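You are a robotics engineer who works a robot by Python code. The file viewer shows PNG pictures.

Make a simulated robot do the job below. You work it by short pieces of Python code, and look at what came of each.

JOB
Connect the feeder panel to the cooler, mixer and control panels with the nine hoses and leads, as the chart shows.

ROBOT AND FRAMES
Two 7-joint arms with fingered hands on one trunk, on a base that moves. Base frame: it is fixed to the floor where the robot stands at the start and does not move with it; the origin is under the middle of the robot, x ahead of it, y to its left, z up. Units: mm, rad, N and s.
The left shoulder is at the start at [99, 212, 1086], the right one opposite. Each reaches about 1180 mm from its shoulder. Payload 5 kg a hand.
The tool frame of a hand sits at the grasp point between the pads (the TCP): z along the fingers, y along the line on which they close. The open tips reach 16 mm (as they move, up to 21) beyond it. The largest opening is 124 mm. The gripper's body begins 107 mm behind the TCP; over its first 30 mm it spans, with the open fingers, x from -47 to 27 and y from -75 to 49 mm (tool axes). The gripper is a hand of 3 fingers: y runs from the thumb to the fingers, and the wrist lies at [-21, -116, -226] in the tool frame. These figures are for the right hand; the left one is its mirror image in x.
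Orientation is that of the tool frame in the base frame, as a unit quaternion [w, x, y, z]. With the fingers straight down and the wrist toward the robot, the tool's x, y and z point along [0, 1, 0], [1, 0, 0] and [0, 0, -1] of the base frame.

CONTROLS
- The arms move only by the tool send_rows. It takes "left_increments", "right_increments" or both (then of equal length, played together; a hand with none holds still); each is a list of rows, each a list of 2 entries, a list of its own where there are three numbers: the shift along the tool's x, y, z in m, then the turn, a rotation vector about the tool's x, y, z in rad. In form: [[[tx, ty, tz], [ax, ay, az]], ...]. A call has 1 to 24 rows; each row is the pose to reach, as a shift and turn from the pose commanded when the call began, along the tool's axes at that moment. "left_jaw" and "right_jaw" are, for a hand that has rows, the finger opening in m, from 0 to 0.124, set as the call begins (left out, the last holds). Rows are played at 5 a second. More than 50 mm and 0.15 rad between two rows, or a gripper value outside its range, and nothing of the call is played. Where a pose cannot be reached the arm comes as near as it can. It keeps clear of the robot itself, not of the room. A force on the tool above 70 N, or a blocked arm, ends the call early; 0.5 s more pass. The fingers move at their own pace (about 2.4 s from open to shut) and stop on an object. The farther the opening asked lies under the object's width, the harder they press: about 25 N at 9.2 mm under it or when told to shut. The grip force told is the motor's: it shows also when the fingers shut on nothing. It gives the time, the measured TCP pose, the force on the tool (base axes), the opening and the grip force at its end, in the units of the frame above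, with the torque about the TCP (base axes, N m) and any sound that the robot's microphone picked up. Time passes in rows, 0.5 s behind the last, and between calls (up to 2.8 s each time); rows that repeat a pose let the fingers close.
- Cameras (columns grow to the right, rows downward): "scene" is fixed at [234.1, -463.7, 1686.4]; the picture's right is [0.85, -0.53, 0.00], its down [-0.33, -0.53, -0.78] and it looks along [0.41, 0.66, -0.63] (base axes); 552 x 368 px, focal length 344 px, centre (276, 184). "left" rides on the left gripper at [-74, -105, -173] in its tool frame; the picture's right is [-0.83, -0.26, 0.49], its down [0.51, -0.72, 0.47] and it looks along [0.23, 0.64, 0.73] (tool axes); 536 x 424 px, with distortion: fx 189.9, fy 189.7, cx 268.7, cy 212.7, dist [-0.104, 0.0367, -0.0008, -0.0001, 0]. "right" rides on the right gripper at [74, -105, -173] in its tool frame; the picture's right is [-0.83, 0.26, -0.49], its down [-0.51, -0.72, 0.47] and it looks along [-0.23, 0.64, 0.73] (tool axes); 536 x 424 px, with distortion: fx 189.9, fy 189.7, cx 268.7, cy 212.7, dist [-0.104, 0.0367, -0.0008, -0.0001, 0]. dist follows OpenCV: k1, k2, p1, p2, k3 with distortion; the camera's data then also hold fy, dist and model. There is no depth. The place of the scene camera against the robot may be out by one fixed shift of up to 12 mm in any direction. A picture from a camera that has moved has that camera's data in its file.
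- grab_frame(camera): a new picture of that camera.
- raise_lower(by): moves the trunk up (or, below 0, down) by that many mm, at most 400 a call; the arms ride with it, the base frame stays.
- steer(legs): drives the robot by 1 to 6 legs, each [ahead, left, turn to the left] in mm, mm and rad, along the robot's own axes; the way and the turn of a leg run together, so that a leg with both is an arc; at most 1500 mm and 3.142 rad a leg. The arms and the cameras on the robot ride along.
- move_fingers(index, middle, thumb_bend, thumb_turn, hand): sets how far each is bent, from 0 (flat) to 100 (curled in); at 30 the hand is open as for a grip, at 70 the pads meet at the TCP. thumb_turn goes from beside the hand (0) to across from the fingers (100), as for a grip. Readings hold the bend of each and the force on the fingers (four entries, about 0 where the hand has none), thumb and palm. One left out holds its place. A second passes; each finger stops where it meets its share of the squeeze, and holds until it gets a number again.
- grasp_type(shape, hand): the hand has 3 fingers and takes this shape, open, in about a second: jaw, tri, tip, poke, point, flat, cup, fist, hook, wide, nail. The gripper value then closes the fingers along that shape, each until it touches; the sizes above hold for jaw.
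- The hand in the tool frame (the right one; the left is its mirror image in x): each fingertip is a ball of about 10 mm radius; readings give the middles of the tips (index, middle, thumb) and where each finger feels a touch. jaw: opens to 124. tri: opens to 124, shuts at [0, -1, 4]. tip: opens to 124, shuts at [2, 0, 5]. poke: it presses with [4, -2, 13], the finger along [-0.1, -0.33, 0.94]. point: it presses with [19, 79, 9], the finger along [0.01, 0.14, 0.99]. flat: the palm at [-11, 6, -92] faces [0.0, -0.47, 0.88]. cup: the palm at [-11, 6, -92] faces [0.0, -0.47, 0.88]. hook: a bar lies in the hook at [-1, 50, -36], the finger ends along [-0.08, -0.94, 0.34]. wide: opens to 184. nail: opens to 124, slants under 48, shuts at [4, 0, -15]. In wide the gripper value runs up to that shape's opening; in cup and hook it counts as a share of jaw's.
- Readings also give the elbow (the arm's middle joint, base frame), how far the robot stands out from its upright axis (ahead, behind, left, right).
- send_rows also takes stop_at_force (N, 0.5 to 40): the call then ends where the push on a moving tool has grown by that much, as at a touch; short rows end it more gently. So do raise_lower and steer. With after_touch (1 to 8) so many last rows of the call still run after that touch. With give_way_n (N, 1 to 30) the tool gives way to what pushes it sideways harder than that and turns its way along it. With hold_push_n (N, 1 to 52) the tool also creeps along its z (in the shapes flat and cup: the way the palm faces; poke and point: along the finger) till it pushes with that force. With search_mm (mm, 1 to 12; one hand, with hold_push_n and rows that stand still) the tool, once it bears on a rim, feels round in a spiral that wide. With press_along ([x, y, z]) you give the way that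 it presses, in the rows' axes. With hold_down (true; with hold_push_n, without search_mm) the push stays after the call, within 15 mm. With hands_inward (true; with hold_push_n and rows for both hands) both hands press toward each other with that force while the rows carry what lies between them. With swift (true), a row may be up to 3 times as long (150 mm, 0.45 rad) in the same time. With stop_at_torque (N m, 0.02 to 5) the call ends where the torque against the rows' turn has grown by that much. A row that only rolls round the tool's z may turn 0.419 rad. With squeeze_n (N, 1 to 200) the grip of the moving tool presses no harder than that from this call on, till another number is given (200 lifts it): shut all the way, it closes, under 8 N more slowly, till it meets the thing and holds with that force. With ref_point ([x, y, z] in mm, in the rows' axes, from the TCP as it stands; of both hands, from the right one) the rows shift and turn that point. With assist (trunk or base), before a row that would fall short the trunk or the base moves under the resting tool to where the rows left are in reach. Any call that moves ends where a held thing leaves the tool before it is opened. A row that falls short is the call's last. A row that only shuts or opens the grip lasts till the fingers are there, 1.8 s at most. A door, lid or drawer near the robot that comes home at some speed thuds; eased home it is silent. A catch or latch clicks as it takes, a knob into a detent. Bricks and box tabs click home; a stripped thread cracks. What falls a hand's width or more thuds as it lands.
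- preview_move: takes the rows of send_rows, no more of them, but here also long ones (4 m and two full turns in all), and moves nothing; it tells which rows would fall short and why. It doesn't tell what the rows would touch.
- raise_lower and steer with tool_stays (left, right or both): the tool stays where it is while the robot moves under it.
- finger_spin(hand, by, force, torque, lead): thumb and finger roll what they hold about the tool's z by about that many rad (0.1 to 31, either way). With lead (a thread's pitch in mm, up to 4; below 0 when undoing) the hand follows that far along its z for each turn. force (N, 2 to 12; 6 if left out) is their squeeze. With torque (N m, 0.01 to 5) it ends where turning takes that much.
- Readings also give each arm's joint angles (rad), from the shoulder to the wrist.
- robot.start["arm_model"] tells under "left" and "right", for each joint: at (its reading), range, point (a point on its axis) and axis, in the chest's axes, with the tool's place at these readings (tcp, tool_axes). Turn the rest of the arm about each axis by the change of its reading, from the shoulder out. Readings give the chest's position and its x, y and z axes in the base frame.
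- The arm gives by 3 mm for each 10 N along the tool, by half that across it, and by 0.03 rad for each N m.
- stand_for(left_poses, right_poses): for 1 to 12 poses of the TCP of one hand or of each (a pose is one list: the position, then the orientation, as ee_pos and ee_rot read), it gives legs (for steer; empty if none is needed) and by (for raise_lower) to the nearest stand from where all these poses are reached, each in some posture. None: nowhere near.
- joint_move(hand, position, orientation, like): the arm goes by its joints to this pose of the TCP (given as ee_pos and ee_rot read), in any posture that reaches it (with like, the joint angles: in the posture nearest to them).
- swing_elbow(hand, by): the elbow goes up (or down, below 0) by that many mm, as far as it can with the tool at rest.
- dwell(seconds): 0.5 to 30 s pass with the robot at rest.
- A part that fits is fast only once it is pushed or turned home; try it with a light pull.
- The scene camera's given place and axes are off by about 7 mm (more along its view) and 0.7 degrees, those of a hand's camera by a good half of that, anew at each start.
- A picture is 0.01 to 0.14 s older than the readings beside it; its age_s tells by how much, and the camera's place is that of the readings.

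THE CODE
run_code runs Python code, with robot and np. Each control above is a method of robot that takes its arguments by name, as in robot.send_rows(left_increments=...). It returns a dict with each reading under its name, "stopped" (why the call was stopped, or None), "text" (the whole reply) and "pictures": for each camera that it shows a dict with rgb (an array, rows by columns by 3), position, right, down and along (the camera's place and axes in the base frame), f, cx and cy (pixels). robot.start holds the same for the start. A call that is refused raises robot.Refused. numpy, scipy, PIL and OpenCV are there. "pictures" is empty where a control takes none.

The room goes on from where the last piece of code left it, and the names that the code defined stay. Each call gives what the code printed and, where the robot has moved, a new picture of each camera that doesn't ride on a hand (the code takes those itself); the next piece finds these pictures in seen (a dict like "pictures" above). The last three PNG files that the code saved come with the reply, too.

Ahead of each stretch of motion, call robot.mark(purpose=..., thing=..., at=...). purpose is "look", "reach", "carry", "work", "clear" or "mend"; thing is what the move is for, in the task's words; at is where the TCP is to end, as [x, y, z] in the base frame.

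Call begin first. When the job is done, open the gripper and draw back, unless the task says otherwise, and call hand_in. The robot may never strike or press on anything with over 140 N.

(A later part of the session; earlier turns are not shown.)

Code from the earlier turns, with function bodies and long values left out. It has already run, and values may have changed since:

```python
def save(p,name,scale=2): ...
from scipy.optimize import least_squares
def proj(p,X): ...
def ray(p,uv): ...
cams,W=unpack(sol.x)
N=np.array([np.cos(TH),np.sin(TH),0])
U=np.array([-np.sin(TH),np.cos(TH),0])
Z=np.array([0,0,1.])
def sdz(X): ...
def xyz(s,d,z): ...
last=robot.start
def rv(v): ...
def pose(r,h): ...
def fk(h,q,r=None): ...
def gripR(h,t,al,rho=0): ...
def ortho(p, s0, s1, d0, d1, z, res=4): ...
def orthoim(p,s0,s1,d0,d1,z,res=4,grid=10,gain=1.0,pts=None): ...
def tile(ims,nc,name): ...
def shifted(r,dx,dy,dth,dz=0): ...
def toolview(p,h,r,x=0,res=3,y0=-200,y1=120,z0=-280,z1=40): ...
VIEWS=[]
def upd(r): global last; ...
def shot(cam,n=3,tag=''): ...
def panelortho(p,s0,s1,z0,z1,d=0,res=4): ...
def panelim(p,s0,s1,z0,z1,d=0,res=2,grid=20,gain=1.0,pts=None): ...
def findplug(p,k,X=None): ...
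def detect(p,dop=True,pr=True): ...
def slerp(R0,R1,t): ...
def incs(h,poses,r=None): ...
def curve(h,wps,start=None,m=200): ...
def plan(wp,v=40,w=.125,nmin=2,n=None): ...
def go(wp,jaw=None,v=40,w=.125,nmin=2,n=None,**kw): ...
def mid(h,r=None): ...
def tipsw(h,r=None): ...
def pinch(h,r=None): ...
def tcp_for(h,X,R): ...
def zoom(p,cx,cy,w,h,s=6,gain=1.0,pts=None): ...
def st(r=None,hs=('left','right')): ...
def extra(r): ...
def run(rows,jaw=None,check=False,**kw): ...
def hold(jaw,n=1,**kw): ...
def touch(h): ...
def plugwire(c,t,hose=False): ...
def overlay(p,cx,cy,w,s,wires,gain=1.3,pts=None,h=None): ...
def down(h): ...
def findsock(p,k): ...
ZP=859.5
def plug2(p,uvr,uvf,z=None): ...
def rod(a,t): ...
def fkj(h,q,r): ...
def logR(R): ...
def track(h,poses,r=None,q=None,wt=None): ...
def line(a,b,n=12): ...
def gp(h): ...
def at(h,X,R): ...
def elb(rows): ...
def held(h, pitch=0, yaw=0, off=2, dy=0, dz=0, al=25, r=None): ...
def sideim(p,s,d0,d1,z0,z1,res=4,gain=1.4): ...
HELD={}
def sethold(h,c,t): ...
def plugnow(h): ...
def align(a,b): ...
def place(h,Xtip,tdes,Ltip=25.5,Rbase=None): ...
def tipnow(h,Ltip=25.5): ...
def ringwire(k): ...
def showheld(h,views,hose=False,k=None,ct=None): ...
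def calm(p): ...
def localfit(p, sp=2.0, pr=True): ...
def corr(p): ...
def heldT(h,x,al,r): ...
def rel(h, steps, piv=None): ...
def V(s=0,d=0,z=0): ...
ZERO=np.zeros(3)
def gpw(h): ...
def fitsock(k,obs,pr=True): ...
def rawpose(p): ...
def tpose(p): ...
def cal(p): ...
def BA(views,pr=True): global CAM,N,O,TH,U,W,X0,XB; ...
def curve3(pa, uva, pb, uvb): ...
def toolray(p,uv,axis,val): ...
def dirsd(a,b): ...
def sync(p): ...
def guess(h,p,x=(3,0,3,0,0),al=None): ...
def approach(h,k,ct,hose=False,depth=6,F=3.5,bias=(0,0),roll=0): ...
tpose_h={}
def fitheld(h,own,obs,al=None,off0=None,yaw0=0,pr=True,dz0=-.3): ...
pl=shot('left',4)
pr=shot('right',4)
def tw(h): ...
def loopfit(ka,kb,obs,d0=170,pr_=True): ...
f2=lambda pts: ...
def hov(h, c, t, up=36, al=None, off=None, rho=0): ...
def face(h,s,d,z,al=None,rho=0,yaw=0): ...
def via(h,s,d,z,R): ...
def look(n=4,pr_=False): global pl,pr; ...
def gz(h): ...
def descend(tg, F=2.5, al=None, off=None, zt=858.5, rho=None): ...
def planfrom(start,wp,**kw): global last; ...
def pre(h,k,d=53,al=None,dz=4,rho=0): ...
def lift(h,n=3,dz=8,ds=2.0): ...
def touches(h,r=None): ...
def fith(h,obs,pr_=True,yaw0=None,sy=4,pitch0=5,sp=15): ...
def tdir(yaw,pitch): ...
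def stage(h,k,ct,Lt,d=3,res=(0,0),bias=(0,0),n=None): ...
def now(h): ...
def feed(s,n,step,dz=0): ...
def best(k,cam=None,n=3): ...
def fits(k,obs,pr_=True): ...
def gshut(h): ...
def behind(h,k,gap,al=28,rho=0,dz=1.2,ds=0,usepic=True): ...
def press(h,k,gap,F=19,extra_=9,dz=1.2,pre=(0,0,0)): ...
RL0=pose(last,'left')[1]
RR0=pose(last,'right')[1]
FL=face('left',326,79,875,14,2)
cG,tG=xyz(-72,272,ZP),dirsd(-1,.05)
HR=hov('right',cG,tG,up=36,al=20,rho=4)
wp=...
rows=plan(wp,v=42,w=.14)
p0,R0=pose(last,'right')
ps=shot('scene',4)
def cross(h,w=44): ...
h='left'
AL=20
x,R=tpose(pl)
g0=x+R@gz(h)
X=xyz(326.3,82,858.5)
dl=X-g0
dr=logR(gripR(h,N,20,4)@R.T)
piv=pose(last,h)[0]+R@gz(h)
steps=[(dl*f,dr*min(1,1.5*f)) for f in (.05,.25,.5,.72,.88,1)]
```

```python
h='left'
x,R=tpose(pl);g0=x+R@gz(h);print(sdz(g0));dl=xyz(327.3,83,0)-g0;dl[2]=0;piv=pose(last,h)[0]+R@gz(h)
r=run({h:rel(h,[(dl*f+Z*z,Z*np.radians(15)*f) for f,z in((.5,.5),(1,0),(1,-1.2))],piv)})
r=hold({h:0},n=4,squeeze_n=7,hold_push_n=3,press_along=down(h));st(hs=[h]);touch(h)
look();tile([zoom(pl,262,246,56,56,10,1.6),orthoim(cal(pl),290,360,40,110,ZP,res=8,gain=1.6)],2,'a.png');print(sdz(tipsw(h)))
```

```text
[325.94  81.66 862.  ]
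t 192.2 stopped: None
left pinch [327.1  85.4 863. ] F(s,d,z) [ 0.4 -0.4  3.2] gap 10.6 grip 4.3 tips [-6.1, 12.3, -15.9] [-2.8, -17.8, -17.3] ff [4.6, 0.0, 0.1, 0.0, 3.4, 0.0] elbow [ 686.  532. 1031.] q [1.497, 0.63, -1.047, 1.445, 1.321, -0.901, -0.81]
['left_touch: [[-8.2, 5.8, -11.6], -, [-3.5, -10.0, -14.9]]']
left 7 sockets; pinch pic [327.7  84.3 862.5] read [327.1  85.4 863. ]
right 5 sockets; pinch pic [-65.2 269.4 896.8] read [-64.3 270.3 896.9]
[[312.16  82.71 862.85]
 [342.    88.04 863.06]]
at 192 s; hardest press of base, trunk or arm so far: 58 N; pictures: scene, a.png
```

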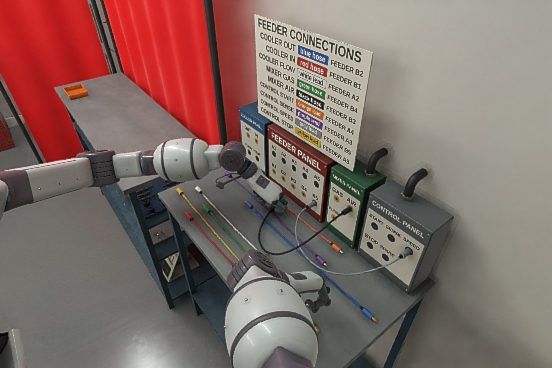

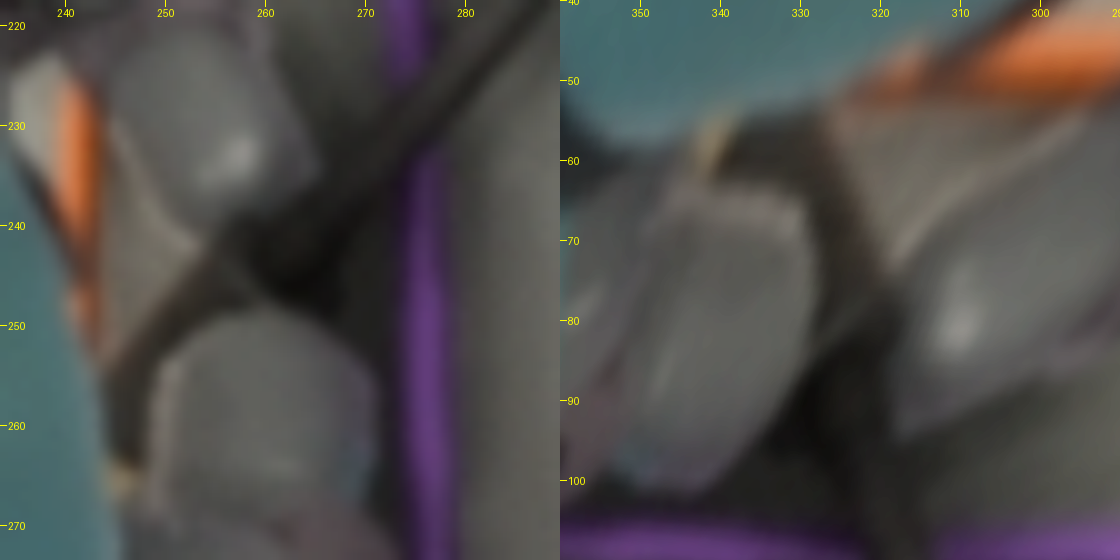

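```python
h='left';sync(pl)
def lift(h,n=3,dz=8,ds=2.0): return rel(h,[(V((-1 if h=='left' else 1)*ds*(k-1),0,dz*k*(k+1)/(n+1)),ZERO) for k in range(1,n+1)])
l0=lift(h,2,6,0);FL=face(h,322.5,52,926.5,20,4,-2);RL0=pose(last,h)[1]
rw=planfrom({h:l0[-1]},{h:[via(h,326,84,915,slerp(RL0,FL[1],.5)),FL]},v=22,w=.08)
rows={h:l0+rw[h]};elb(rows)
robot.mark(purpose='carry',thing='black hose plug to B3',at=list(FL[0].round(1)))
r=run(rows,jaw={h:0},squeeze_n=7);st(hs=[h]);touch(h)
look();ps=shot('scene',4);localfit(ps,pr=False)
tile(cross('left'),3,'a.png')
```

```text
left 8 rows; elbow min z [ 688.  529. 1033.] end [ 649.  488. 1068.] margin 0.88
t 194.3 stopped: None
left pinch [322.9  53.2 925.1] F(s,d,z) [-0.4  0.4 -1.1] gap 9.6 grip 3.4 tips [-6.4, 12.9, -14.0] [-2.9, -18.5, -16.0] ff [2.3, 0.0, 0.0, 0.0, 2.4, 0.1] elbow [ 644.  487. 1065.] q [1.611, 0.531, -0.984, 1.225, 1.597, -1.136, -1.246]
['left_touch: [[-5.4, 4.7, -14.9], -, [-3.1, -8.7, -15.3]]']
left 3 sockets; pinch pic [322.2  52.6 925.1] read [322.9  53.2 925.1]
right 4 sockets; pinch pic [-65.4 268.9 896.6] read [-64.2 270.1 896.7]
at 194 s; hardest press of base, trunk or arm so far: 58 N; pictures: scene, a.png
```

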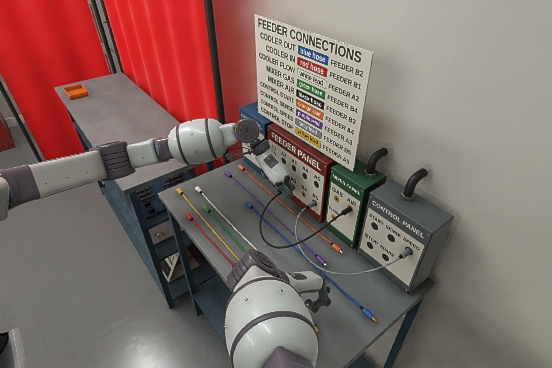

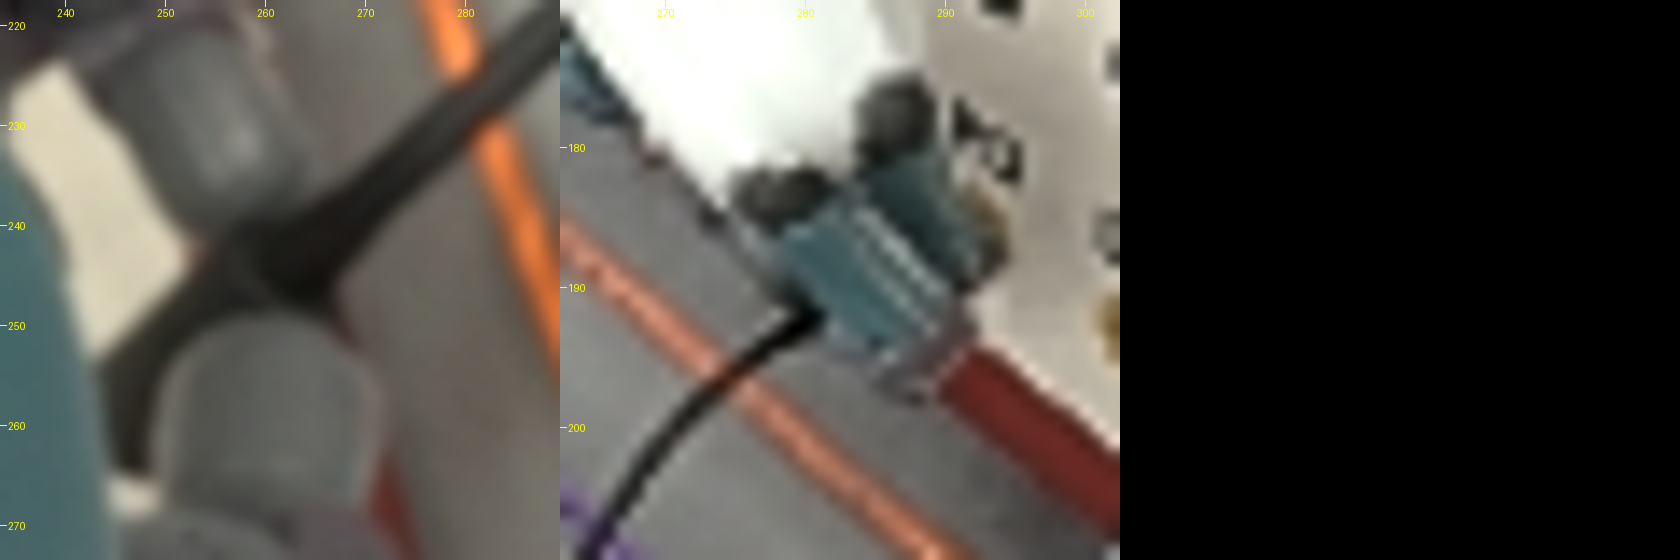

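```python
OFF=11
ctL=fith('left',[(pl,[('edge',(244,253.2)),('edge',(251.3,245.7)),('axis',(268,238.5)),('axis',(272,234.7)),(-15,(260.7,244.7))]),(ps,[('axis',(280,192))])],pitch0=3,sp=8)
OFF=9
tile(showheld('left',[pl,ps],True,'B3',ctL),2,'a.png');print(sdz(ctL[0]+30*ctL[1]))
```

```text
left pitch,yaw,off,dy,dz [-4.24  0.91 12.21 -0.41 -2.07] bias [ 0.09  0.11 -0.03 -0.09] cost 3.5 
  tip(25.5) [319.59  15.18 920.4 ] +- [2.67 1.08 2.58] dir(s,z) deg [-3.16 -4.42]
[319.34  10.7  920.05]
at 194 s; hardest press of base, trunk or arm so far: 58 N; pictures: a.png
```

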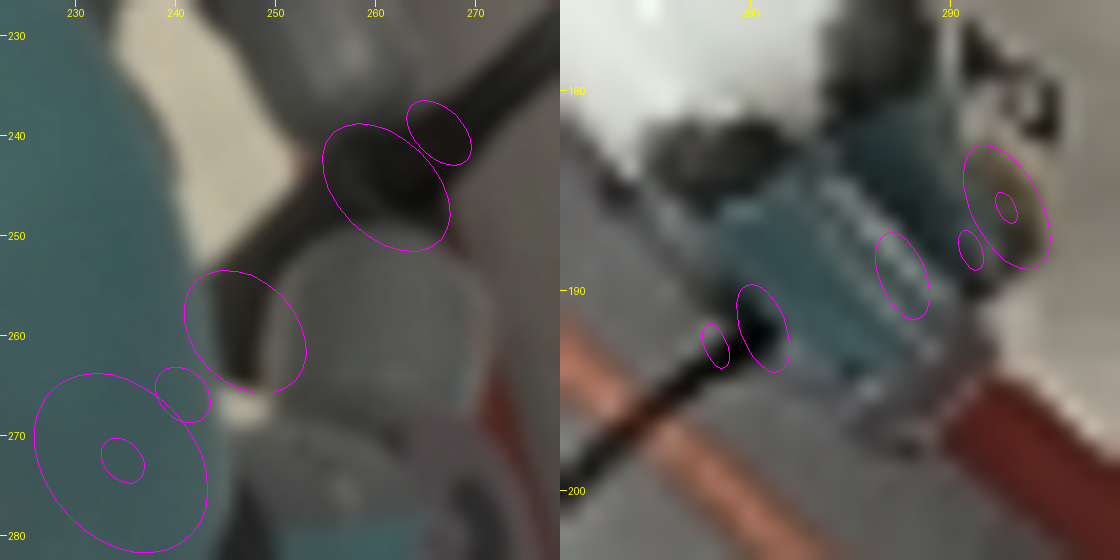

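```python
def enh(p,cx,cy,w,s,lo=15,hi=110,gam=0.8):
    q=dict(p);a=np.clip((p['rgb'].astype(float)-lo)/(hi-lo),0,1)**gam;q['rgb']=(a*255).astype(np.uint8);return q
ptab=[p for p in VIEWS if p['cam']=='left'][-2]
pl2=shot('left',12);pl2['dv']=pl['dv'];pl2['socks']=pl['socks'];pl=pl2
tile([zoom(enh(ptab,0,0,0,0,12,80),259,250,40,40,20),zoom(enh(pl,0,0,0,0,12,110),259,250,40,40,20)],2,'a.png')
```

```text
at 194 s; hardest press of base, trunk or arm so far: 58 N; pictures: a.png
```

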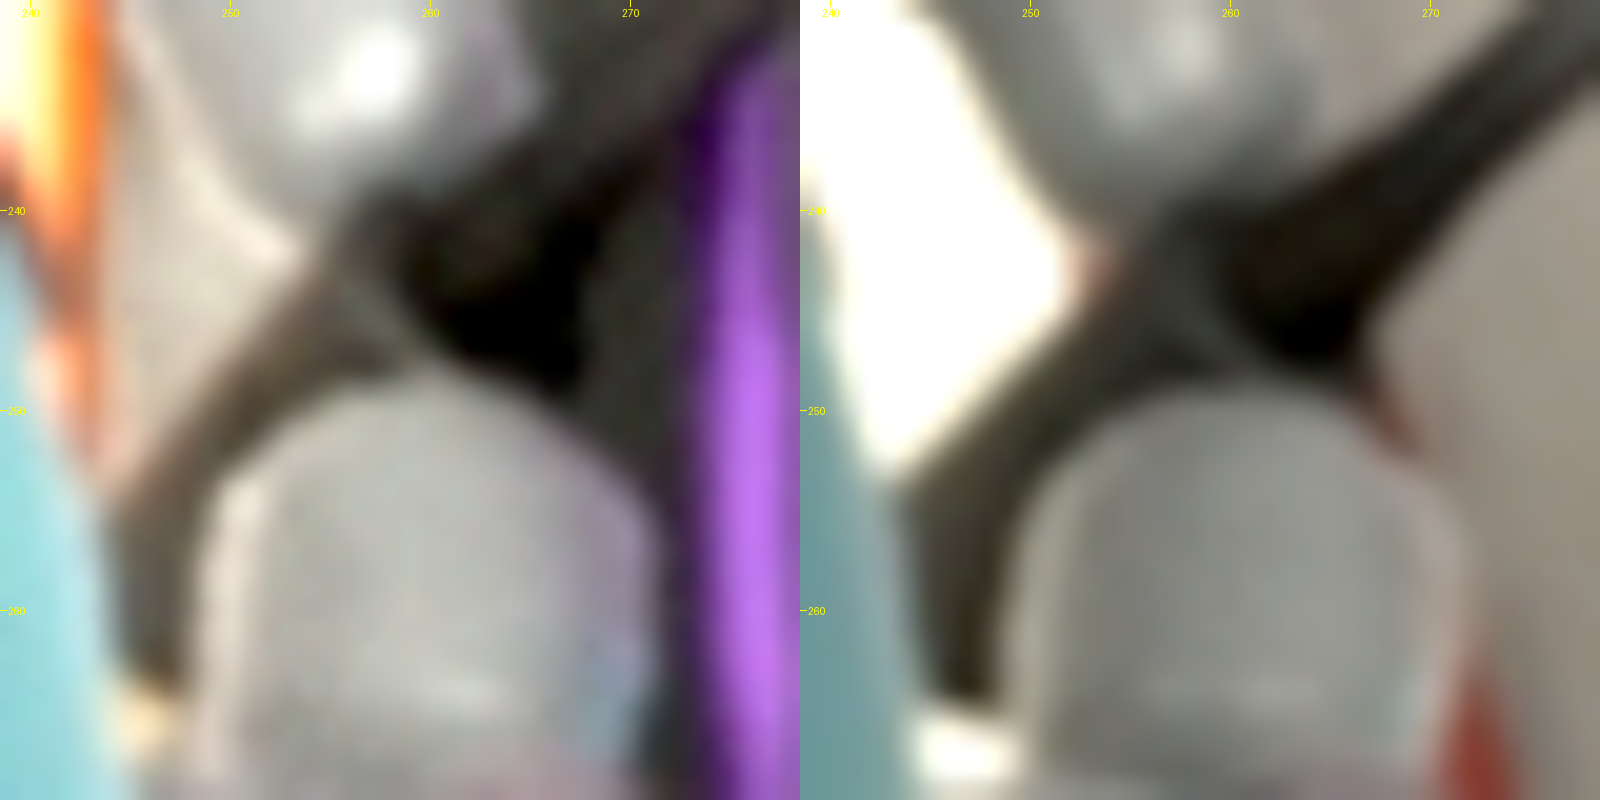

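```python
src='''
PH=np.linspace(0,2*np.pi,73)
def obsres(c,t,p,pts,b):
    q=cal(p);res=[];sc=np.linalg.norm(c-q['position'])/p['f']
    for a,uv in pts:
        uv=np.array(uv,float)-b
        if a in('edge','axis'):
            d=ray(q,uv);n=np.cross(d,t);n/=np.linalg.norm(n);e=(c-q['position'])@n
            res.append((abs(e)-7.9)/(.33*sc) if a=='edge' else e/(.45*sc))
        elif a in('F','R'):
            e1=np.cross(t,Z);e1/=np.linalg.norm(e1);e2=np.cross(e1,t)
            P=proj(q,c+(15 if a=='F' else -15)*t+7.8*(np.cos(PH)[:,None]*e1+np.sin(PH)[:,None]*e2));A=P[:-1];D=P[1:]-A
            tt=np.clip(((uv-A)*D).sum(1)/(D*D).sum(1),0,1);e=A+tt[:,None]*D-uv;i=(e*e).sum(1).argmin();res.append((D[i,0]*e[i,1]-D[i,1]*e[i,0])/np.linalg.norm(D[i])/.4)
        else: res+=list((proj(q,c+a*t)[0]-uv)/.45)
    return res
def fittab(p,pts,c0,t0):
    def mk(x): return c0+V(x[0],x[1],0),rv(Z*np.radians(x[2]))@t0
    s=least_squares(lambda x:np.array(obsres(*mk(x),p,pts,np.zeros(2))+list(x/20)),np.zeros(3));c,t=mk(s.x);print('table fit centre',sdz(c),'dir(s,d)',t@U,-t@N,'cost %.1f'%s.cost,s.fun.round(1));return c,t
def fith(h,obs,pr_=True,yaw0=0,sy=4,pitch0=5,sp=10,off0=None,q0=None,y0=None):
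    own={'left':pl,'right':pr}[h];x0,R0=tpose(own);tpose_h[h]=(x0,R0);r=own['read'];sg=1 if h=='left' else -1
    T=touches(h,r);tm=T.mean(0);m=mid(h,r);a0=np.radians(AL);off0=OFF if off0 is None else off0
    def mk(x):
        a=a0-np.radians(x[0]);t=np.array([sg*np.cos(a),np.tan(np.radians(x[1])),np.sin(a)]);t/=np.linalg.norm(t);up=np.array([sg*np.sin(a),0,-np.cos(a)])
        g=tm+x[3]*np.array([0,1.,0])+x[4]*up;g=g+t*((m-g)@t);return g+x[2]*t,t
    def f(x):
        c,t=mk(x);c=x0+R0@c;t=R0@t;res=[(x[0]-pitch0)/sp,(x[1]-yaw0)/sy,(x[2]-off0)/3,x[3]/.7,(x[4]+1.5)/1.1]
        for i,(p,pts) in enumerate(obs):
            b=x[5+2*i:7+2*i];res+=obsres(c,t,p,pts,b)+list(b/(.35 if p['cam']==h else .5))
        return np.array(res)
    s=least_squares(f,np.r_[pitch0,yaw0,off0,0,-1.5,np.zeros(2*len(obs))]);HELD[h]=mk(s.x);c,t=x0+R0@HELD[h][0],R0@HELD[h][1]
    C=np.linalg.inv(s.jac.T@s.jac);J=np.array([(sdz(x0+R0@(lambda q:q[0]+28*q[1])(mk(s.x+1e-3*e)))-sdz(c+28*t))/1e-3 for e in np.eye(len(s.x))])
    if pr_: print(h,'pitch,yaw,off,dy,dz',s.x[:5],'bias',s.x[5:],'cost %.1f'%s.cost,'\\n  tip(27)',sdz(c+27*t),'+-',np.sqrt(np.diag(J.T@C@J)),'dir(s,z) deg',np.degrees(np.arcsin([t@U,t@Z])),'tool c,t',HELD[h][0],HELD[h][1])
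    return c,t
'''
open('/tmp/fit2.py','w').write(src);exec(compile(src,'/tmp/fit2.py','exec'))
c,t=fittab(ptab,[('edge',(244.3,254.8)),('edge',(249,248.3)),('edge',(254,242.3)),('F',(246,263.7)),('R',(258,239)),('R',(257,244.3)),('R',(259.5,247)),('R',(267.3,247))],xyz(329,73,ZP),dirsd(.3,-.95))
x0,R0=tpose(ptab);print('in tool',R0.T@(c-x0),R0.T@t)
ctL=fith('left',[(pl,[('edge',(244.3,253.3)),('edge',(249,248.5)),('edge',(254,243)),('F',(246,264.8)),('R',(258.8,239.6)),('R',(258.3,244.5)),('R',(260.3,247.3)),('R',(267,247)),('axis',(269,238.5))]),(ps,[('axis',(280,192))])],pitch0=3,yaw0=-3,off0=12)
tile([overlay(enh(ptab,0,0,0,0,12,80),259,250,40,20,plugwire(c,t,True),1),overlay(enh(pl,0,0,0,0,12,110),259,250,40,20,plugwire(*ctL,True),1)],2,'a.png')
```

```text
table fit centre [331.49  75.03 859.5 ] dir(s,d) 0.34160730445762993 -0.9398427791610638 cost 18.9 [-2.6 -0.3  0.3  4.3  1.1 -0.9 -0.   3.2  0.1  0.1  0.1]
in tool [  3.83  -4.23 -10.45] [ 0.94 -0.09  0.34]
left pitch,yaw,off,dy,dz [ 2.5  -3.82 11.32 -0.15 -3.41] bias [ 0.17  0.07 -0.2  -0.35] cost 13.3 
  tip(27) [322.63  14.15 923.27] +- [0.94 0.73 0.96] dir(s,z) deg [2.03 1.97] tool c,t [ 5.2  -2.88 -8.55] [ 0.95 -0.07  0.3 ]
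at 194 s; hardest press of base, trunk or arm so far: 58 N; pictures: a.png
```

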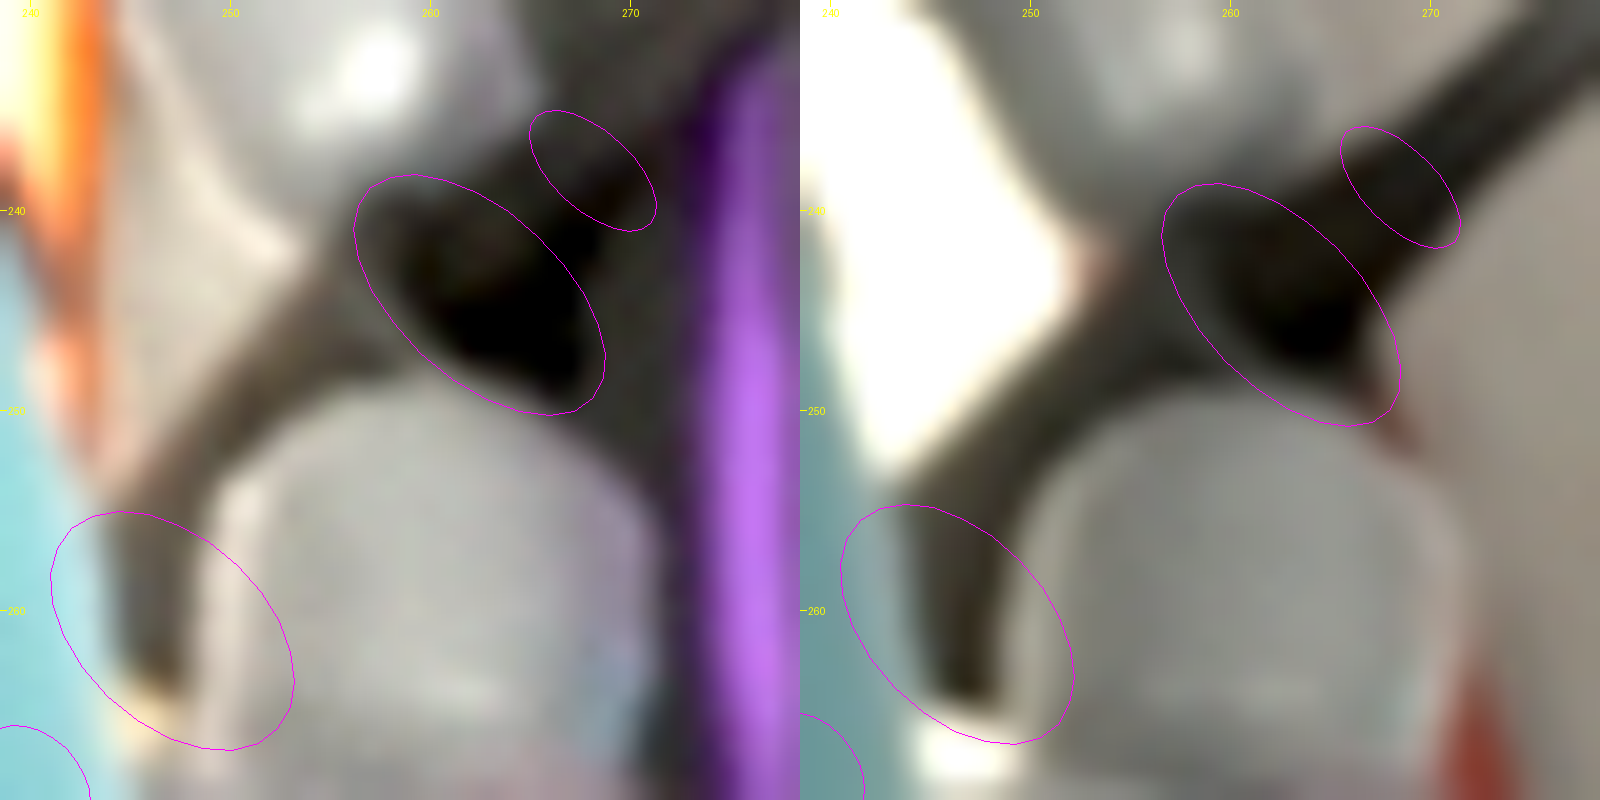

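```python
src=src.replace("""        elif a in('F','R'):
            e1=np.cross(t,Z);e1/=np.linalg.norm(e1);e2=np.cross(e1,t)
            P=proj(q,c+(15 if a=='F' else -15)*t+7.8*(np.cos(PH)[:,None]*e1+np.sin(PH)[:,None]*e2));A=P[:-1];D=P[1:]-A
            tt=np.clip(((uv-A)*D).sum(1)/(D*D).sum(1),0,1);e=A+tt[:,None]*D-uv;i=(e*e).sum(1).argmin();res.append((D[i,0]*e[i,1]-D[i,1]*e[i,0])/np.linalg.norm(D[i])/.4)""",
"""        elif a in('F','R','H'):
            e1=np.cross(t,Z);e1/=np.linalg.norm(e1);e2=np.cross(e1,t);rho=FIL if a!='H' else FIL*.3
            P=proj(q,c+(HL_-rho)*(1 if a=='F' else -1)*t+(7.9-rho)*(np.cos(PH)[:,None]*e1+np.sin(PH)[:,None]*e2));A=P[:-1];D=P[1:]-A
            tt=np.clip(((uv-A)*D).sum(1)/(D*D).sum(1),0,1);e=uv-A-tt[:,None]*D;i=(e*e).sum(1).argmin();dd=np.linalg.norm(e[i])*np.sign(e[i]@(A[i]-P[:-1].mean(0)))
            res.append((dd-(rho/sc if a!='H' else 0))/(.4 if a!='H' else .7))""")
open('/tmp/fit2.py','w').write(src);exec(compile(src,'/tmp/fit2.py','exec'))
HL_=15
pt=[('edge',(244.3,254.8)),('edge',(249,248.3)),('edge',(254,242.3)),('F',(246,263.7)),('R',(258,239)),('H',(257,244.3)),('H',(259.5,247)),('R',(267.3,247))]
for FIL,HL_ in ((2,15),(3,15),(3,14.5),(3,14),(2,14)):
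    print(FIL,HL_);c,t=fittab(ptab,pt,xyz(329,73,ZP),dirsd(.3,-.95));x0,R0=tpose(ptab);print('   in tool',R0.T@(c-x0),R0.T@t)
    ctL=fith('left',[(pl,[('edge',(244.3,253.3)),('edge',(249,248.5)),('edge',(254,243)),('F',(246,264.8)),('R',(258.8,239.6)),('H',(258.3,244.5)),('H',(260.3,247.3)),('R',(267,247)),('axis',(269,238.5))]),(ps,[('axis',(280,192))])],pitch0=3,yaw0=-3,off0=12)
```

```text
2 15
table fit centre [331.53  75.36 859.5 ] dir(s,d) 0.382320587911993 -0.9240297441417286 cost 5.7 [-1.4  0.  -0.2 -2.3 -0.3  0.8  0.6 -1.7  0.1  0.1  0.2]
   in tool [  3.54  -4.35 -10.57] [ 0.93 -0.13  0.34]
left pitch,yaw,off,dy,dz [ 2.57 -4.7  10.85 -0.47 -2.87] bias [ 0.17  0.11 -0.16 -0.27] cost 4.1 
  tip(27) [323.55  14.66 923.77] +- [1.09 0.74 1.12] dir(s,z) deg [2.9  1.98] tool c,t [ 4.9  -3.33 -9.22] [ 0.95 -0.08  0.3 ]
3 15
table fit centre [331.55  75.49 859.5 ] dir(s,d) 0.39742226695646093 -0.9176358437458662 cost 2.5 [-1.   0.2 -0.3 -1.3  0.5  0.9  0.8 -0.7  0.1  0.1  0.3]
   in tool [  3.43  -4.41 -10.62] [ 0.93 -0.15  0.33]
left pitch,yaw,off,dy,dz [ 3.62 -5.88 10.41 -0.62 -2.65] bias [ 0.17  0.12 -0.16 -0.25] cost 2.9 
  tip(27) [324.5   15.14 924.57] +- [1.12 0.73 1.15] dir(s,z) deg [4.16 2.93] tool c,t [ 4.62 -3.65 -9.73] [ 0.95 -0.1   0.28]
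3 14.5
table fit centre [331.55  75.65 859.5 ] dir(s,d) 0.4143244788258839 -0.910129236013029 cost 1.1 [-0.5  0.3 -0.5 -0.2  0.8  0.6  0.6 -0.2  0.1  0.1  0.3]
   in tool [  3.28  -4.45 -10.67] [ 0.93 -0.16  0.33]
left pitch,yaw,off,dy,dz [ 5.36 -7.45  9.95 -0.75 -2.52] bias [ 0.17  0.14 -0.18 -0.25] cost 3.5 
  tip(27) [325.68  15.7  925.7 ] +- [1.18 0.73 1.19] dir(s,z) deg [5.85 4.54] tool c,t [  4.32  -4.   -10.25] [ 0.96 -0.13  0.25]
3 14
table fit centre [331.53  75.82 859.5 ] dir(s,d) 0.4296289632837121 -0.9030055115600143 cost 1.8 [-0.1  0.4 -0.7  0.9  1.3  0.3  0.3  0.3  0.1  0.1  0.4]
   in tool [  3.13  -4.48 -10.73] [ 0.93 -0.18  0.33]
left pitch,yaw,off,dy,dz [ 7.04 -8.92  9.51 -0.9  -2.37] bias [ 0.18  0.16 -0.19 -0.24] cost 5.5 
  tip(27) [326.79  16.31 926.78] +- [1.23 0.73 1.23] dir(s,z) deg [7.44 6.06] tool c,t [  4.01  -4.32 -10.77] [ 0.96 -0.16  0.22]
2 14
table fit centre [331.55  75.68 859.5 ] dir(s,d) 0.4182686331994174 -0.9083233732991194 cost 0.7 [-0.4  0.3 -0.6 -0.3  0.5  0.2  0.2 -0.5  0.1  0.1  0.4]
   in tool [  3.26  -4.45 -10.68] [ 0.93 -0.17  0.33]
left pitch,yaw,off,dy,dz [ 6.12 -7.93  9.87 -0.74 -2.59] bias [ 0.18  0.14 -0.19 -0.26] cost 3.6 
  tip(27) [325.99  15.82 926.08] +- [1.21 0.73 1.2 ] dir(s,z) deg [6.38 5.24] tool c,t [  4.28  -4.05 -10.33] [ 0.96 -0.14  0.24]
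at 194 s; hardest press of base, trunk or arm so far: 58 N; pictures: none, as the robot has not moved
```

```python
FIL,HL_=3,14.65
ctL=fith('left',[(pl,[('edge',(244.3,253.3)),('edge',(249,248.5)),('edge',(254,243)),('F',(246,264.8)),('R',(258.8,239.6)),('H',(258.3,244.5)),('H',(260.3,247.3)),('R',(267,247)),('axis',(269,238.5))]),(ps,[('axis',(280,192))])],pitch0=3,yaw0=-3,off0=12)
h='left'
s_,pv=stage(h,'B3',ctL,27,3.5,(0.5,0),(0,0),4)
rows={h:rel(h,feed(s_,8,1.5),pv)}
robot.mark(purpose='work',thing='black hose plug into B3',at=list(rows[h][-1][0].round(1)))
r=run(rows,jaw={h:0},squeeze_n=8,stop_at_force=3.5);st(hs=[h]);touch(h);print(r['left_wrist_torque'])
look();c,t=now(h);print('tip27 if unslipped',sdz(c+27*t),np.degrees([t@U,t@Z]))
tile([overlay(enh(pl,0,0,0,0,12,110),255,252,44,18,plugwire(c,t,True)+ringwire('B3'),1),zoom(enh(pl,0,0,0,0,12,110),255,252,44,44,18)],2,'a.png')
```

```text
left pitch,yaw,off,dy,dz [ 4.84 -6.98 10.09 -0.71 -2.57] bias [ 0.17  0.14 -0.17 -0.25] cost 3.2 
  tip(27) [325.33  15.53 925.37] +- [1.16 0.73 1.18] dir(s,z) deg [5.34 4.06] tool c,t [  4.41  -3.9  -10.1 ] [ 0.96 -0.12  0.26]
left shift [ -2.9 -12.   -3. ] turn 6.3
>> stopped in row 6 (left hand): the force on the tool changed by as much as was asked; the commanded pose now lies on the row's line, as far along as the tool got
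t 196.1 stopped: stopped in row 6 (left hand): the force on the tool changed by as much as was asked; the commanded pose now lies on the row's line, as far along as the tool got
left pinch [320.7  41.5 925. ] F(s,d,z) [-0.5 -0.2 -0.3] gap 8.4 grip 6.4 tips [-5.6, 12.4, -14.0] [-4.0, -17.9, -17.6] ff [6.2, 0.1, 0.0, 0.0, 6.2, 0.0] elbow [ 613.  467. 1075.] q [1.658, 0.456, -0.979, 1.054, 1.669, -1.262, -1.368]
['left_touch: [[-5.8, 4.5, -14.1], -, [-2.8, -9.6, -15.8]]']
[0.01, -0.01, -0.01]
left 1 sockets; pinch pic [321.2  40.3 925.5] read [320.7  41.5 925. ]
right 4 sockets; pinch pic [-65.5 268.9 896.5] read [-64.4 270.1 896.6]
tip27 if unslipped [321.19   2.83 922.25] [ 0.49 -0.19]
at 196 s; hardest press of base, trunk or arm so far: 58 N; pictures: scene, a.png
```

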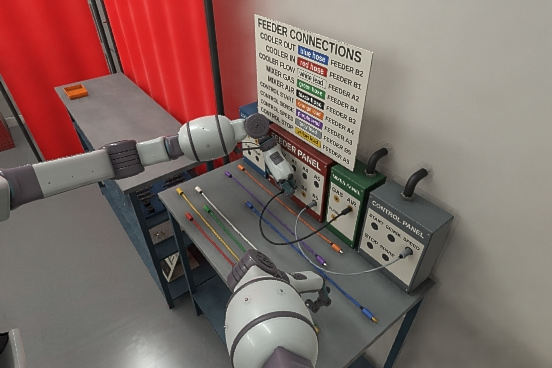

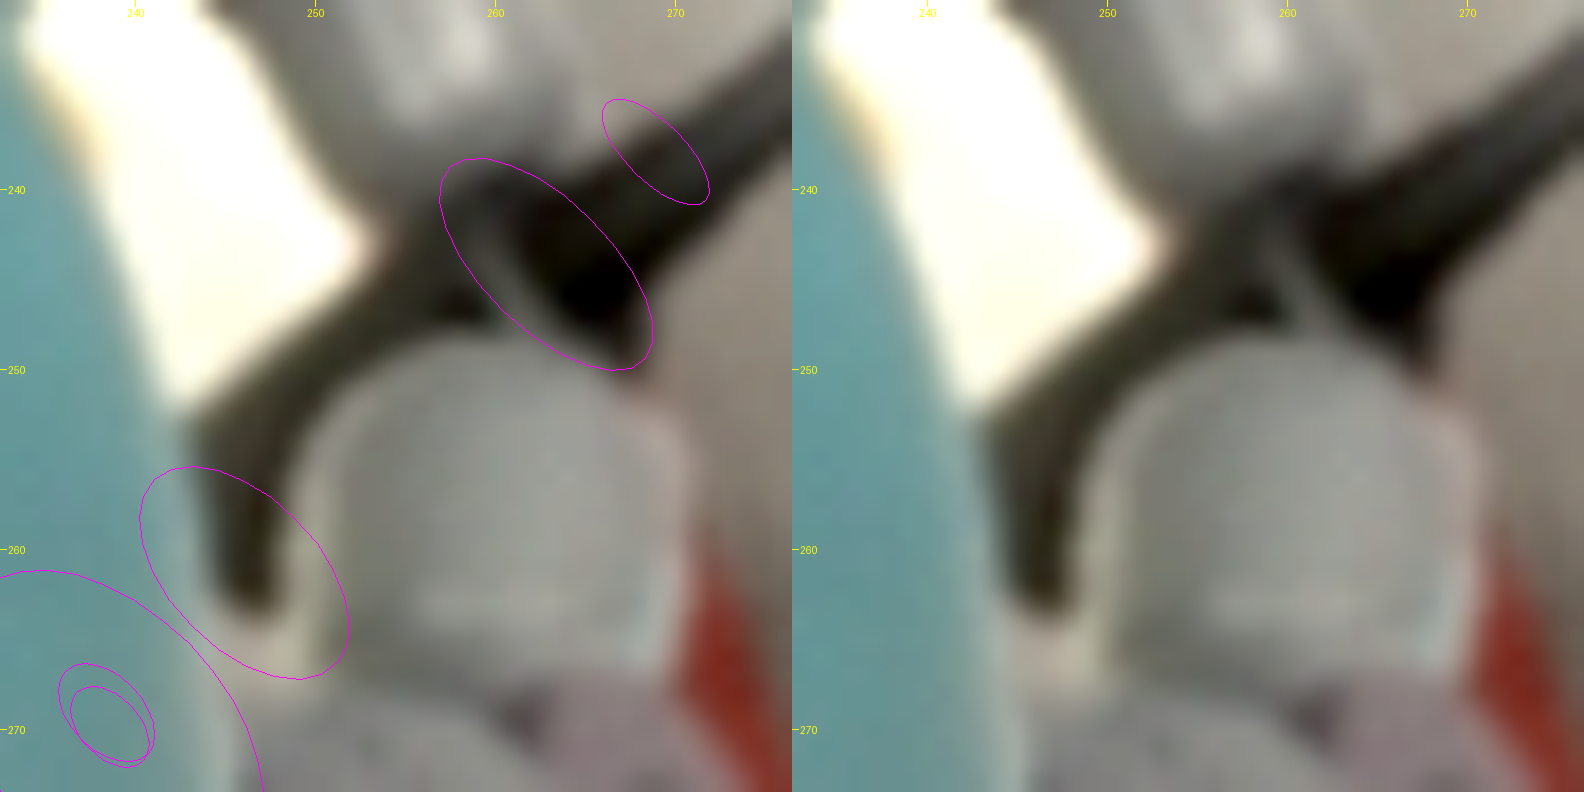

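```python
ps=shot('scene',6);localfit(ps,pr=False);localfit(pl)
ctL=fith('left',[(pl,[('edge',(243.7,252.8)),('edge',(249,248)),('edge',(253.5,243.8)),('F',(246,263.8)),('R',(259.8,239.3)),('H',(259.5,244)),('H',(261.7,247.3)),('R',(268,247.5)),('axis',(270,239.8))])],pitch0=6,yaw0=-5,off0=10)
print(sdz(ctL[0]+30*ctL[1]))
save(pl,'b.png')
ims=[]
for k in ('B2','B1','A2','A1','A5','GAS','PURGE','B4'):
    uv=proj(cal(pl),W[k])[0]
    if 10<uv[0]<526 and 10<uv[1]<414: ims.append(overlay(pl,*uv,36,10,ringwire(k),1.2));print(k,uv)
ims+=[overlay(ps,290,187,30,12,plugwire(*ctL,True)+ringwire('B3'),1.4)]
tile(ims,4,'a.png')
```

```text
left  STOP(-0.0,0.4)
  dv [ 0.22  0.13  0.1  -0.14  0.22  0.03] cost 0.0 ['STOP']
left pitch,yaw,off,dy,dz [ 8.75 -4.96  9.12 -0.56 -2.69] bias [0.14 0.14] cost 2.0 
  tip(27) [320.47   4.   924.44] +- [1.16 0.67 1.22] dir(s,z) deg [-1.23  3.84] tool c,t [  3.42  -3.84 -10.67] [ 0.98 -0.09  0.19]
[320.41   1.01 924.64]
B2 [249.91 318.86]
B1 [267.19 392.44]
A2 [161.57 314.84]
A5 [175.41 187.34]
GAS [179.4  159.53]
PURGE [219.57 180.92]
B4 [230.94 235.11]
at 196 s; hardest press of base, trunk or arm so far: 58 N; pictures: b.png, a.png
```

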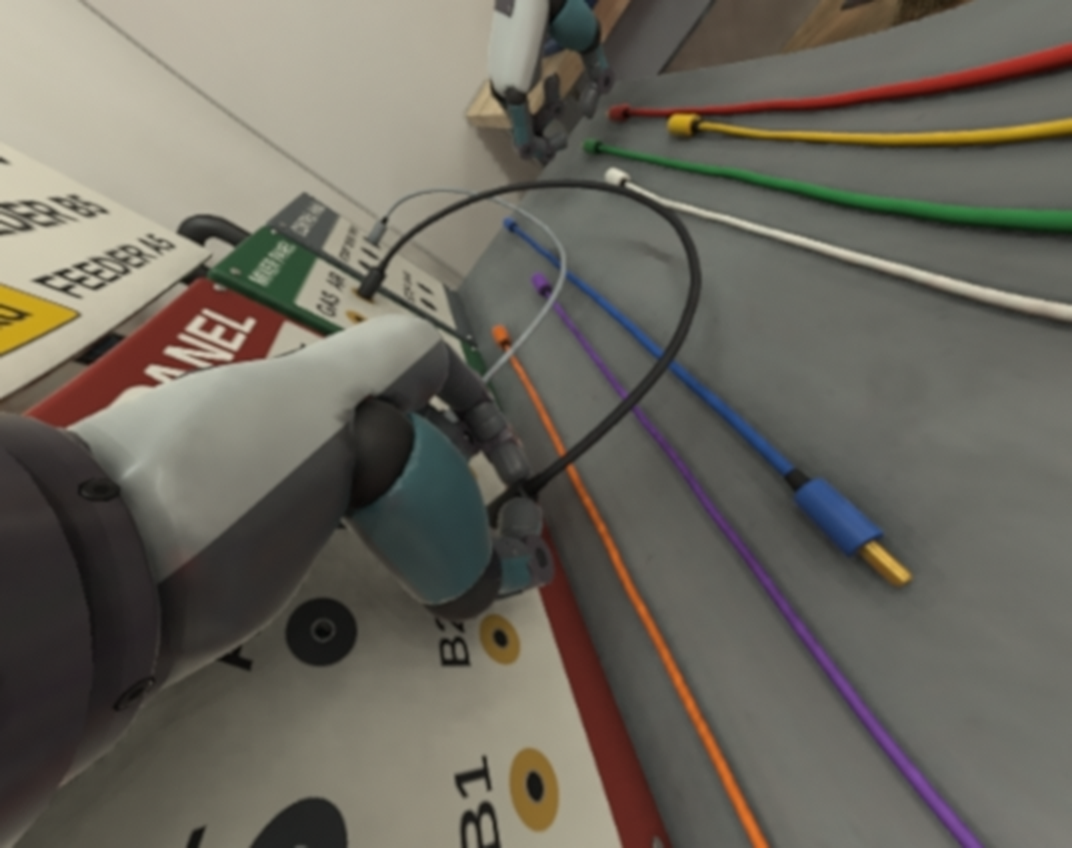

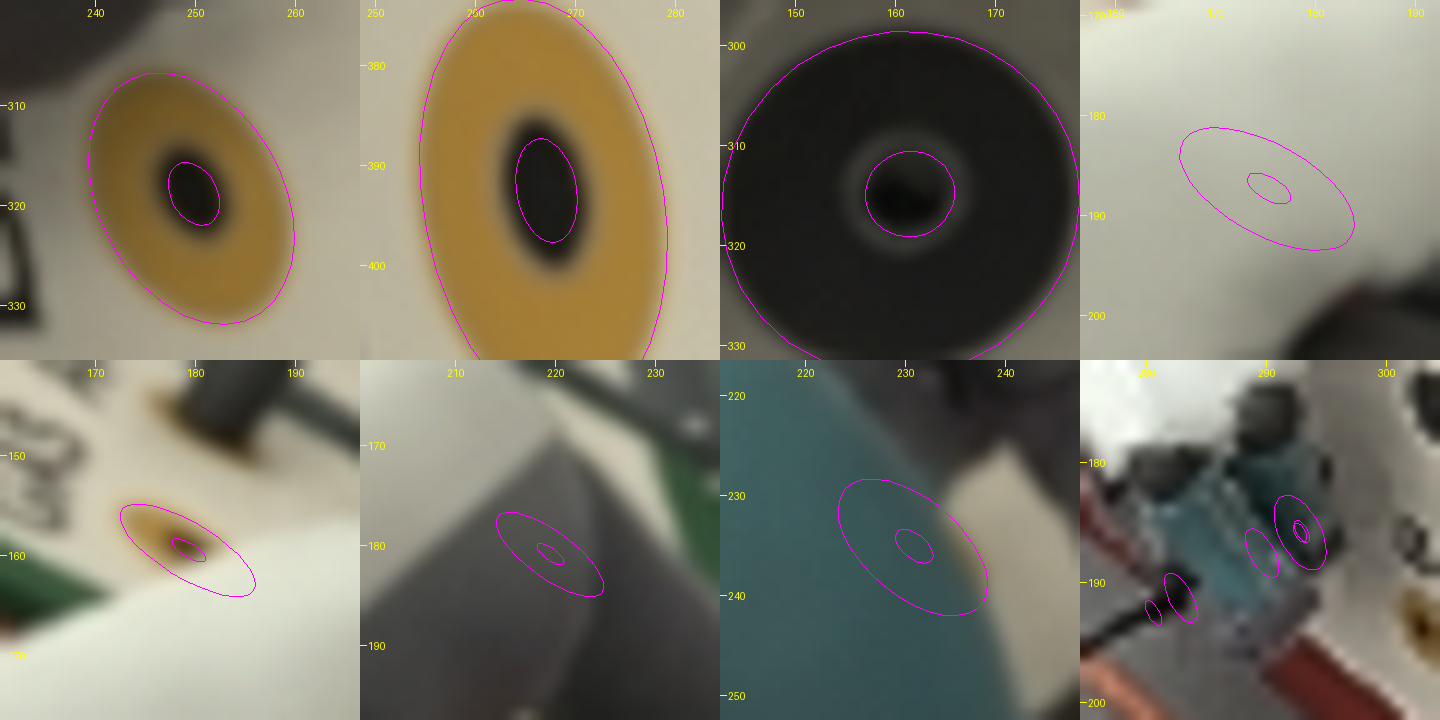

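```python
h='left'
pc=[p for p in VIEWS if p['cam']=='left' and abs(p['read']['t']-183.0)<.06][0];x0,R0=tpose(pc)
HOUS=R0.T@(xyz(sdz(x0)[0]+72,0,1096)-x0);print('housing point in tool',HOUS)
def hous(h,P): return sdz(P[0]+P[1]@(HOUS*[1 if h=='left' else -1,1,1]))
s_,pv=stage(h,'B3',ctL,30,1.3,(0.5,3.3),(0,0),2)
rows={h:rel(h,feed(s_,8,1.5,0.05),pv)};print('housing at end',hous(h,rows[h][-1]))
robot.mark(purpose='work',thing='black hose plug into B3',at=list(rows[h][-1][0].round(1)))
r=run(rows,jaw={h:0},squeeze_n=8,stop_at_force=3.5);st(hs=[h]);touch(h);print(r['left_wrist_torque'])
look();c,t=now(h);print('tip30 if unslipped',sdz(c+30*t),np.degrees([t@U,t@Z]))
tile([overlay(enh(pl,0,0,0,0,12,110),255,252,44,18,plugwire(c,t,True)+ringwire('B3'),1),zoom(enh(pl,0,0,0,0,12,110),255,252,44,44,18)],2,'a.png')
```

```text
housing point in tool [  60.18  -68.39 -172.78]
left shift [ 2.   0.3 -2.2] turn 1.8
housing at end [ 397.49    1.81 1086.7 ]
>> stopped in row 6 (left hand): the force on the tool changed by as much as was asked; the commanded pose now lies on the row's line, as far along as the tool got
t 197.7 stopped: stopped in row 6 (left hand): the force on the tool changed by as much as was asked; the commanded pose now lies on the row's line, as far along as the tool got
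left pinch [323.3  40.6 922.5] F(s,d,z) [ 0.1 -0.2 -0.1] gap 8.5 grip 5.9 tips [-6.0, 12.9, -14.5] [-4.0, -17.9, -17.6] ff [4.5, 0.1, 0.0, 0.0, 4.7, 0.0] elbow [ 616.  468. 1073.] q [1.649, 0.459, -0.976, 1.061, 1.66, -1.244, -1.34]
['left_touch: [[-6.0, 4.4, -13.2], -, [-2.3, -9.0, -14.9]]']
[-0.02, -0.02, -0.02]
left 1 sockets; pinch pic [322.5  39.5 922.7] read [323.3  40.6 922.5]
right 4 sockets; pinch pic [-65.5 268.8 896.5] read [-64.4 270.1 896.7]
tip30 if unslipped [323.12  -0.08 921.6 ] [0.55 3.65]
at 198 s; hardest press of base, trunk or arm so far: 58 N; pictures: scene, a.png
```

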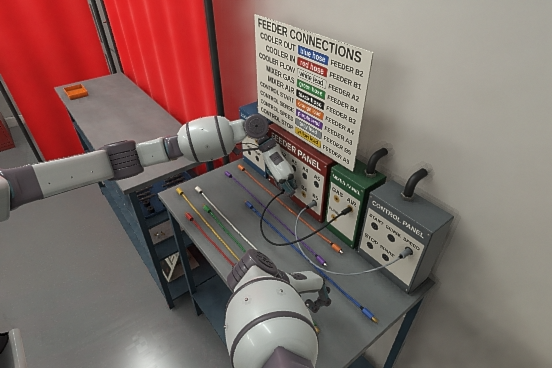

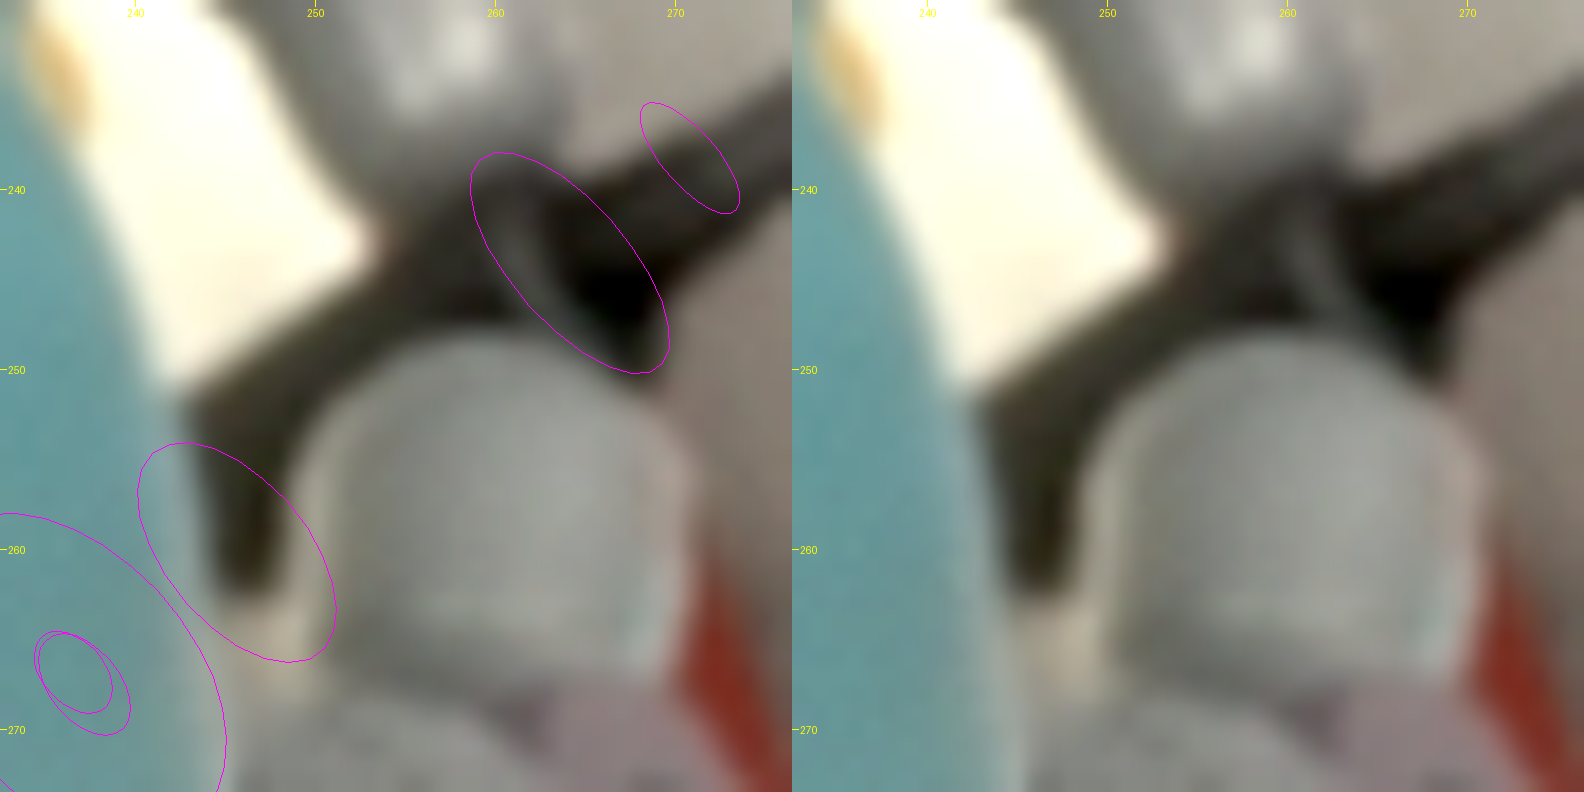

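```python
ctL=fith('left',[(pl,[('edge',(243.5,251.5)),('edge',(249,247.3)),('edge',(253.5,243.8)),('F',(246,262.7)),('R',(261,239.3)),('H',(261,244)),('H',(263,247.3)),('R',(269.2,248)),('axis',(271,241))])],pitch0=10,yaw0=-4,off0=9)
print(sdz(ctL[0]+30*ctL[1]))
```

```text
left pitch,yaw,off,dy,dz [12.85 -1.9   8.34 -0.68 -2.62] bias [0.13 0.17] cost 2.0 
  tip(27) [321.23   3.85 923.18] +- [1.12 0.69 1.26] dir(s,z) deg [-2.16  7.99] tool c,t [  2.7   -3.22 -10.55] [ 0.99 -0.03  0.12]
[321.12   0.88 923.6 ]
at 198 s; hardest press of base, trunk or arm so far: 58 N; pictures: none, as the robot has not moved
```

```python
h='left'
dr=Z*np.radians(2);pv=pose(last,h)[0]+(ctL[0]+30*ctL[1]-tpose_h[h][0])
s_=[(V(0,2.2,0),ZERO),(V(0.7,2.5,-.6),dr*.5),(V(1.5,2.0,-1.2),dr)]
rows={h:rel(h,feed(s_,8,1.5,0.1),pv)};print('housing at end',hous(h,rows[h][-1]))
robot.mark(purpose='work',thing='black hose plug into B3',at=list(rows[h][-1][0].round(1)))
r=run(rows,jaw={h:0},squeeze_n=9,stop_at_force=3);st(hs=[h]);touch(h);print(r['left_wrist_torque'])
look();c,t=now(h);print('tip30 if unslipped',sdz(c+30*t),np.degrees([t@U,t@Z]))
tile([overlay(enh(pl,0,0,0,0,12,110),255,252,44,18,plugwire(c,t,True)+ringwire('B3'),1),zoom(enh(pl,0,0,0,0,12,110),255,252,44,44,18)],2,'a.png')
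```

```text
housing at end [ 401.5     5.39 1084.71]
>> stopped in row 10 (left hand): the force on the tool changed by as much as was asked; the commanded pose now lies on the row's line, as far along as the tool got
t 200.1 stopped: stopped in row 10 (left hand): the force on the tool changed by as much as was asked; the commanded pose now lies on the row's line, as far along as the tool got
left pinch [323.8  34.5 921.4] F(s,d,z) [ 0.3 -0.   0. ] gap 7.9 grip 6.8 tips [-5.6, 12.8, -14.2] [-3.9, -17.7, -16.6] ff [5.2, 0.0, 0.0, 0.0, 6.2, 0.1] elbow [ 619.  468. 1073.] q [1.649, 0.457, -0.972, 1.059, 1.642, -1.229, -1.316]
['left_touch: [[-6.5, 5.1, -12.6], -, [-3.5, -10.0, -14.8]]']
[0.01, -0.05, 0.03]
left 2 sockets; pinch pic [322.7  34.4 922.4] read [323.8  34.5 921.4]
right 4 sockets; pinch pic [-65.5 268.9 896.5] read [-64.3 270.  896.7]
tip30 if unslipped [322.68  -3.76 923.81] [-0.34  7.98]
at 200 s; hardest press of base, trunk or arm so far: 58 N; pictures: scene, a.png
```

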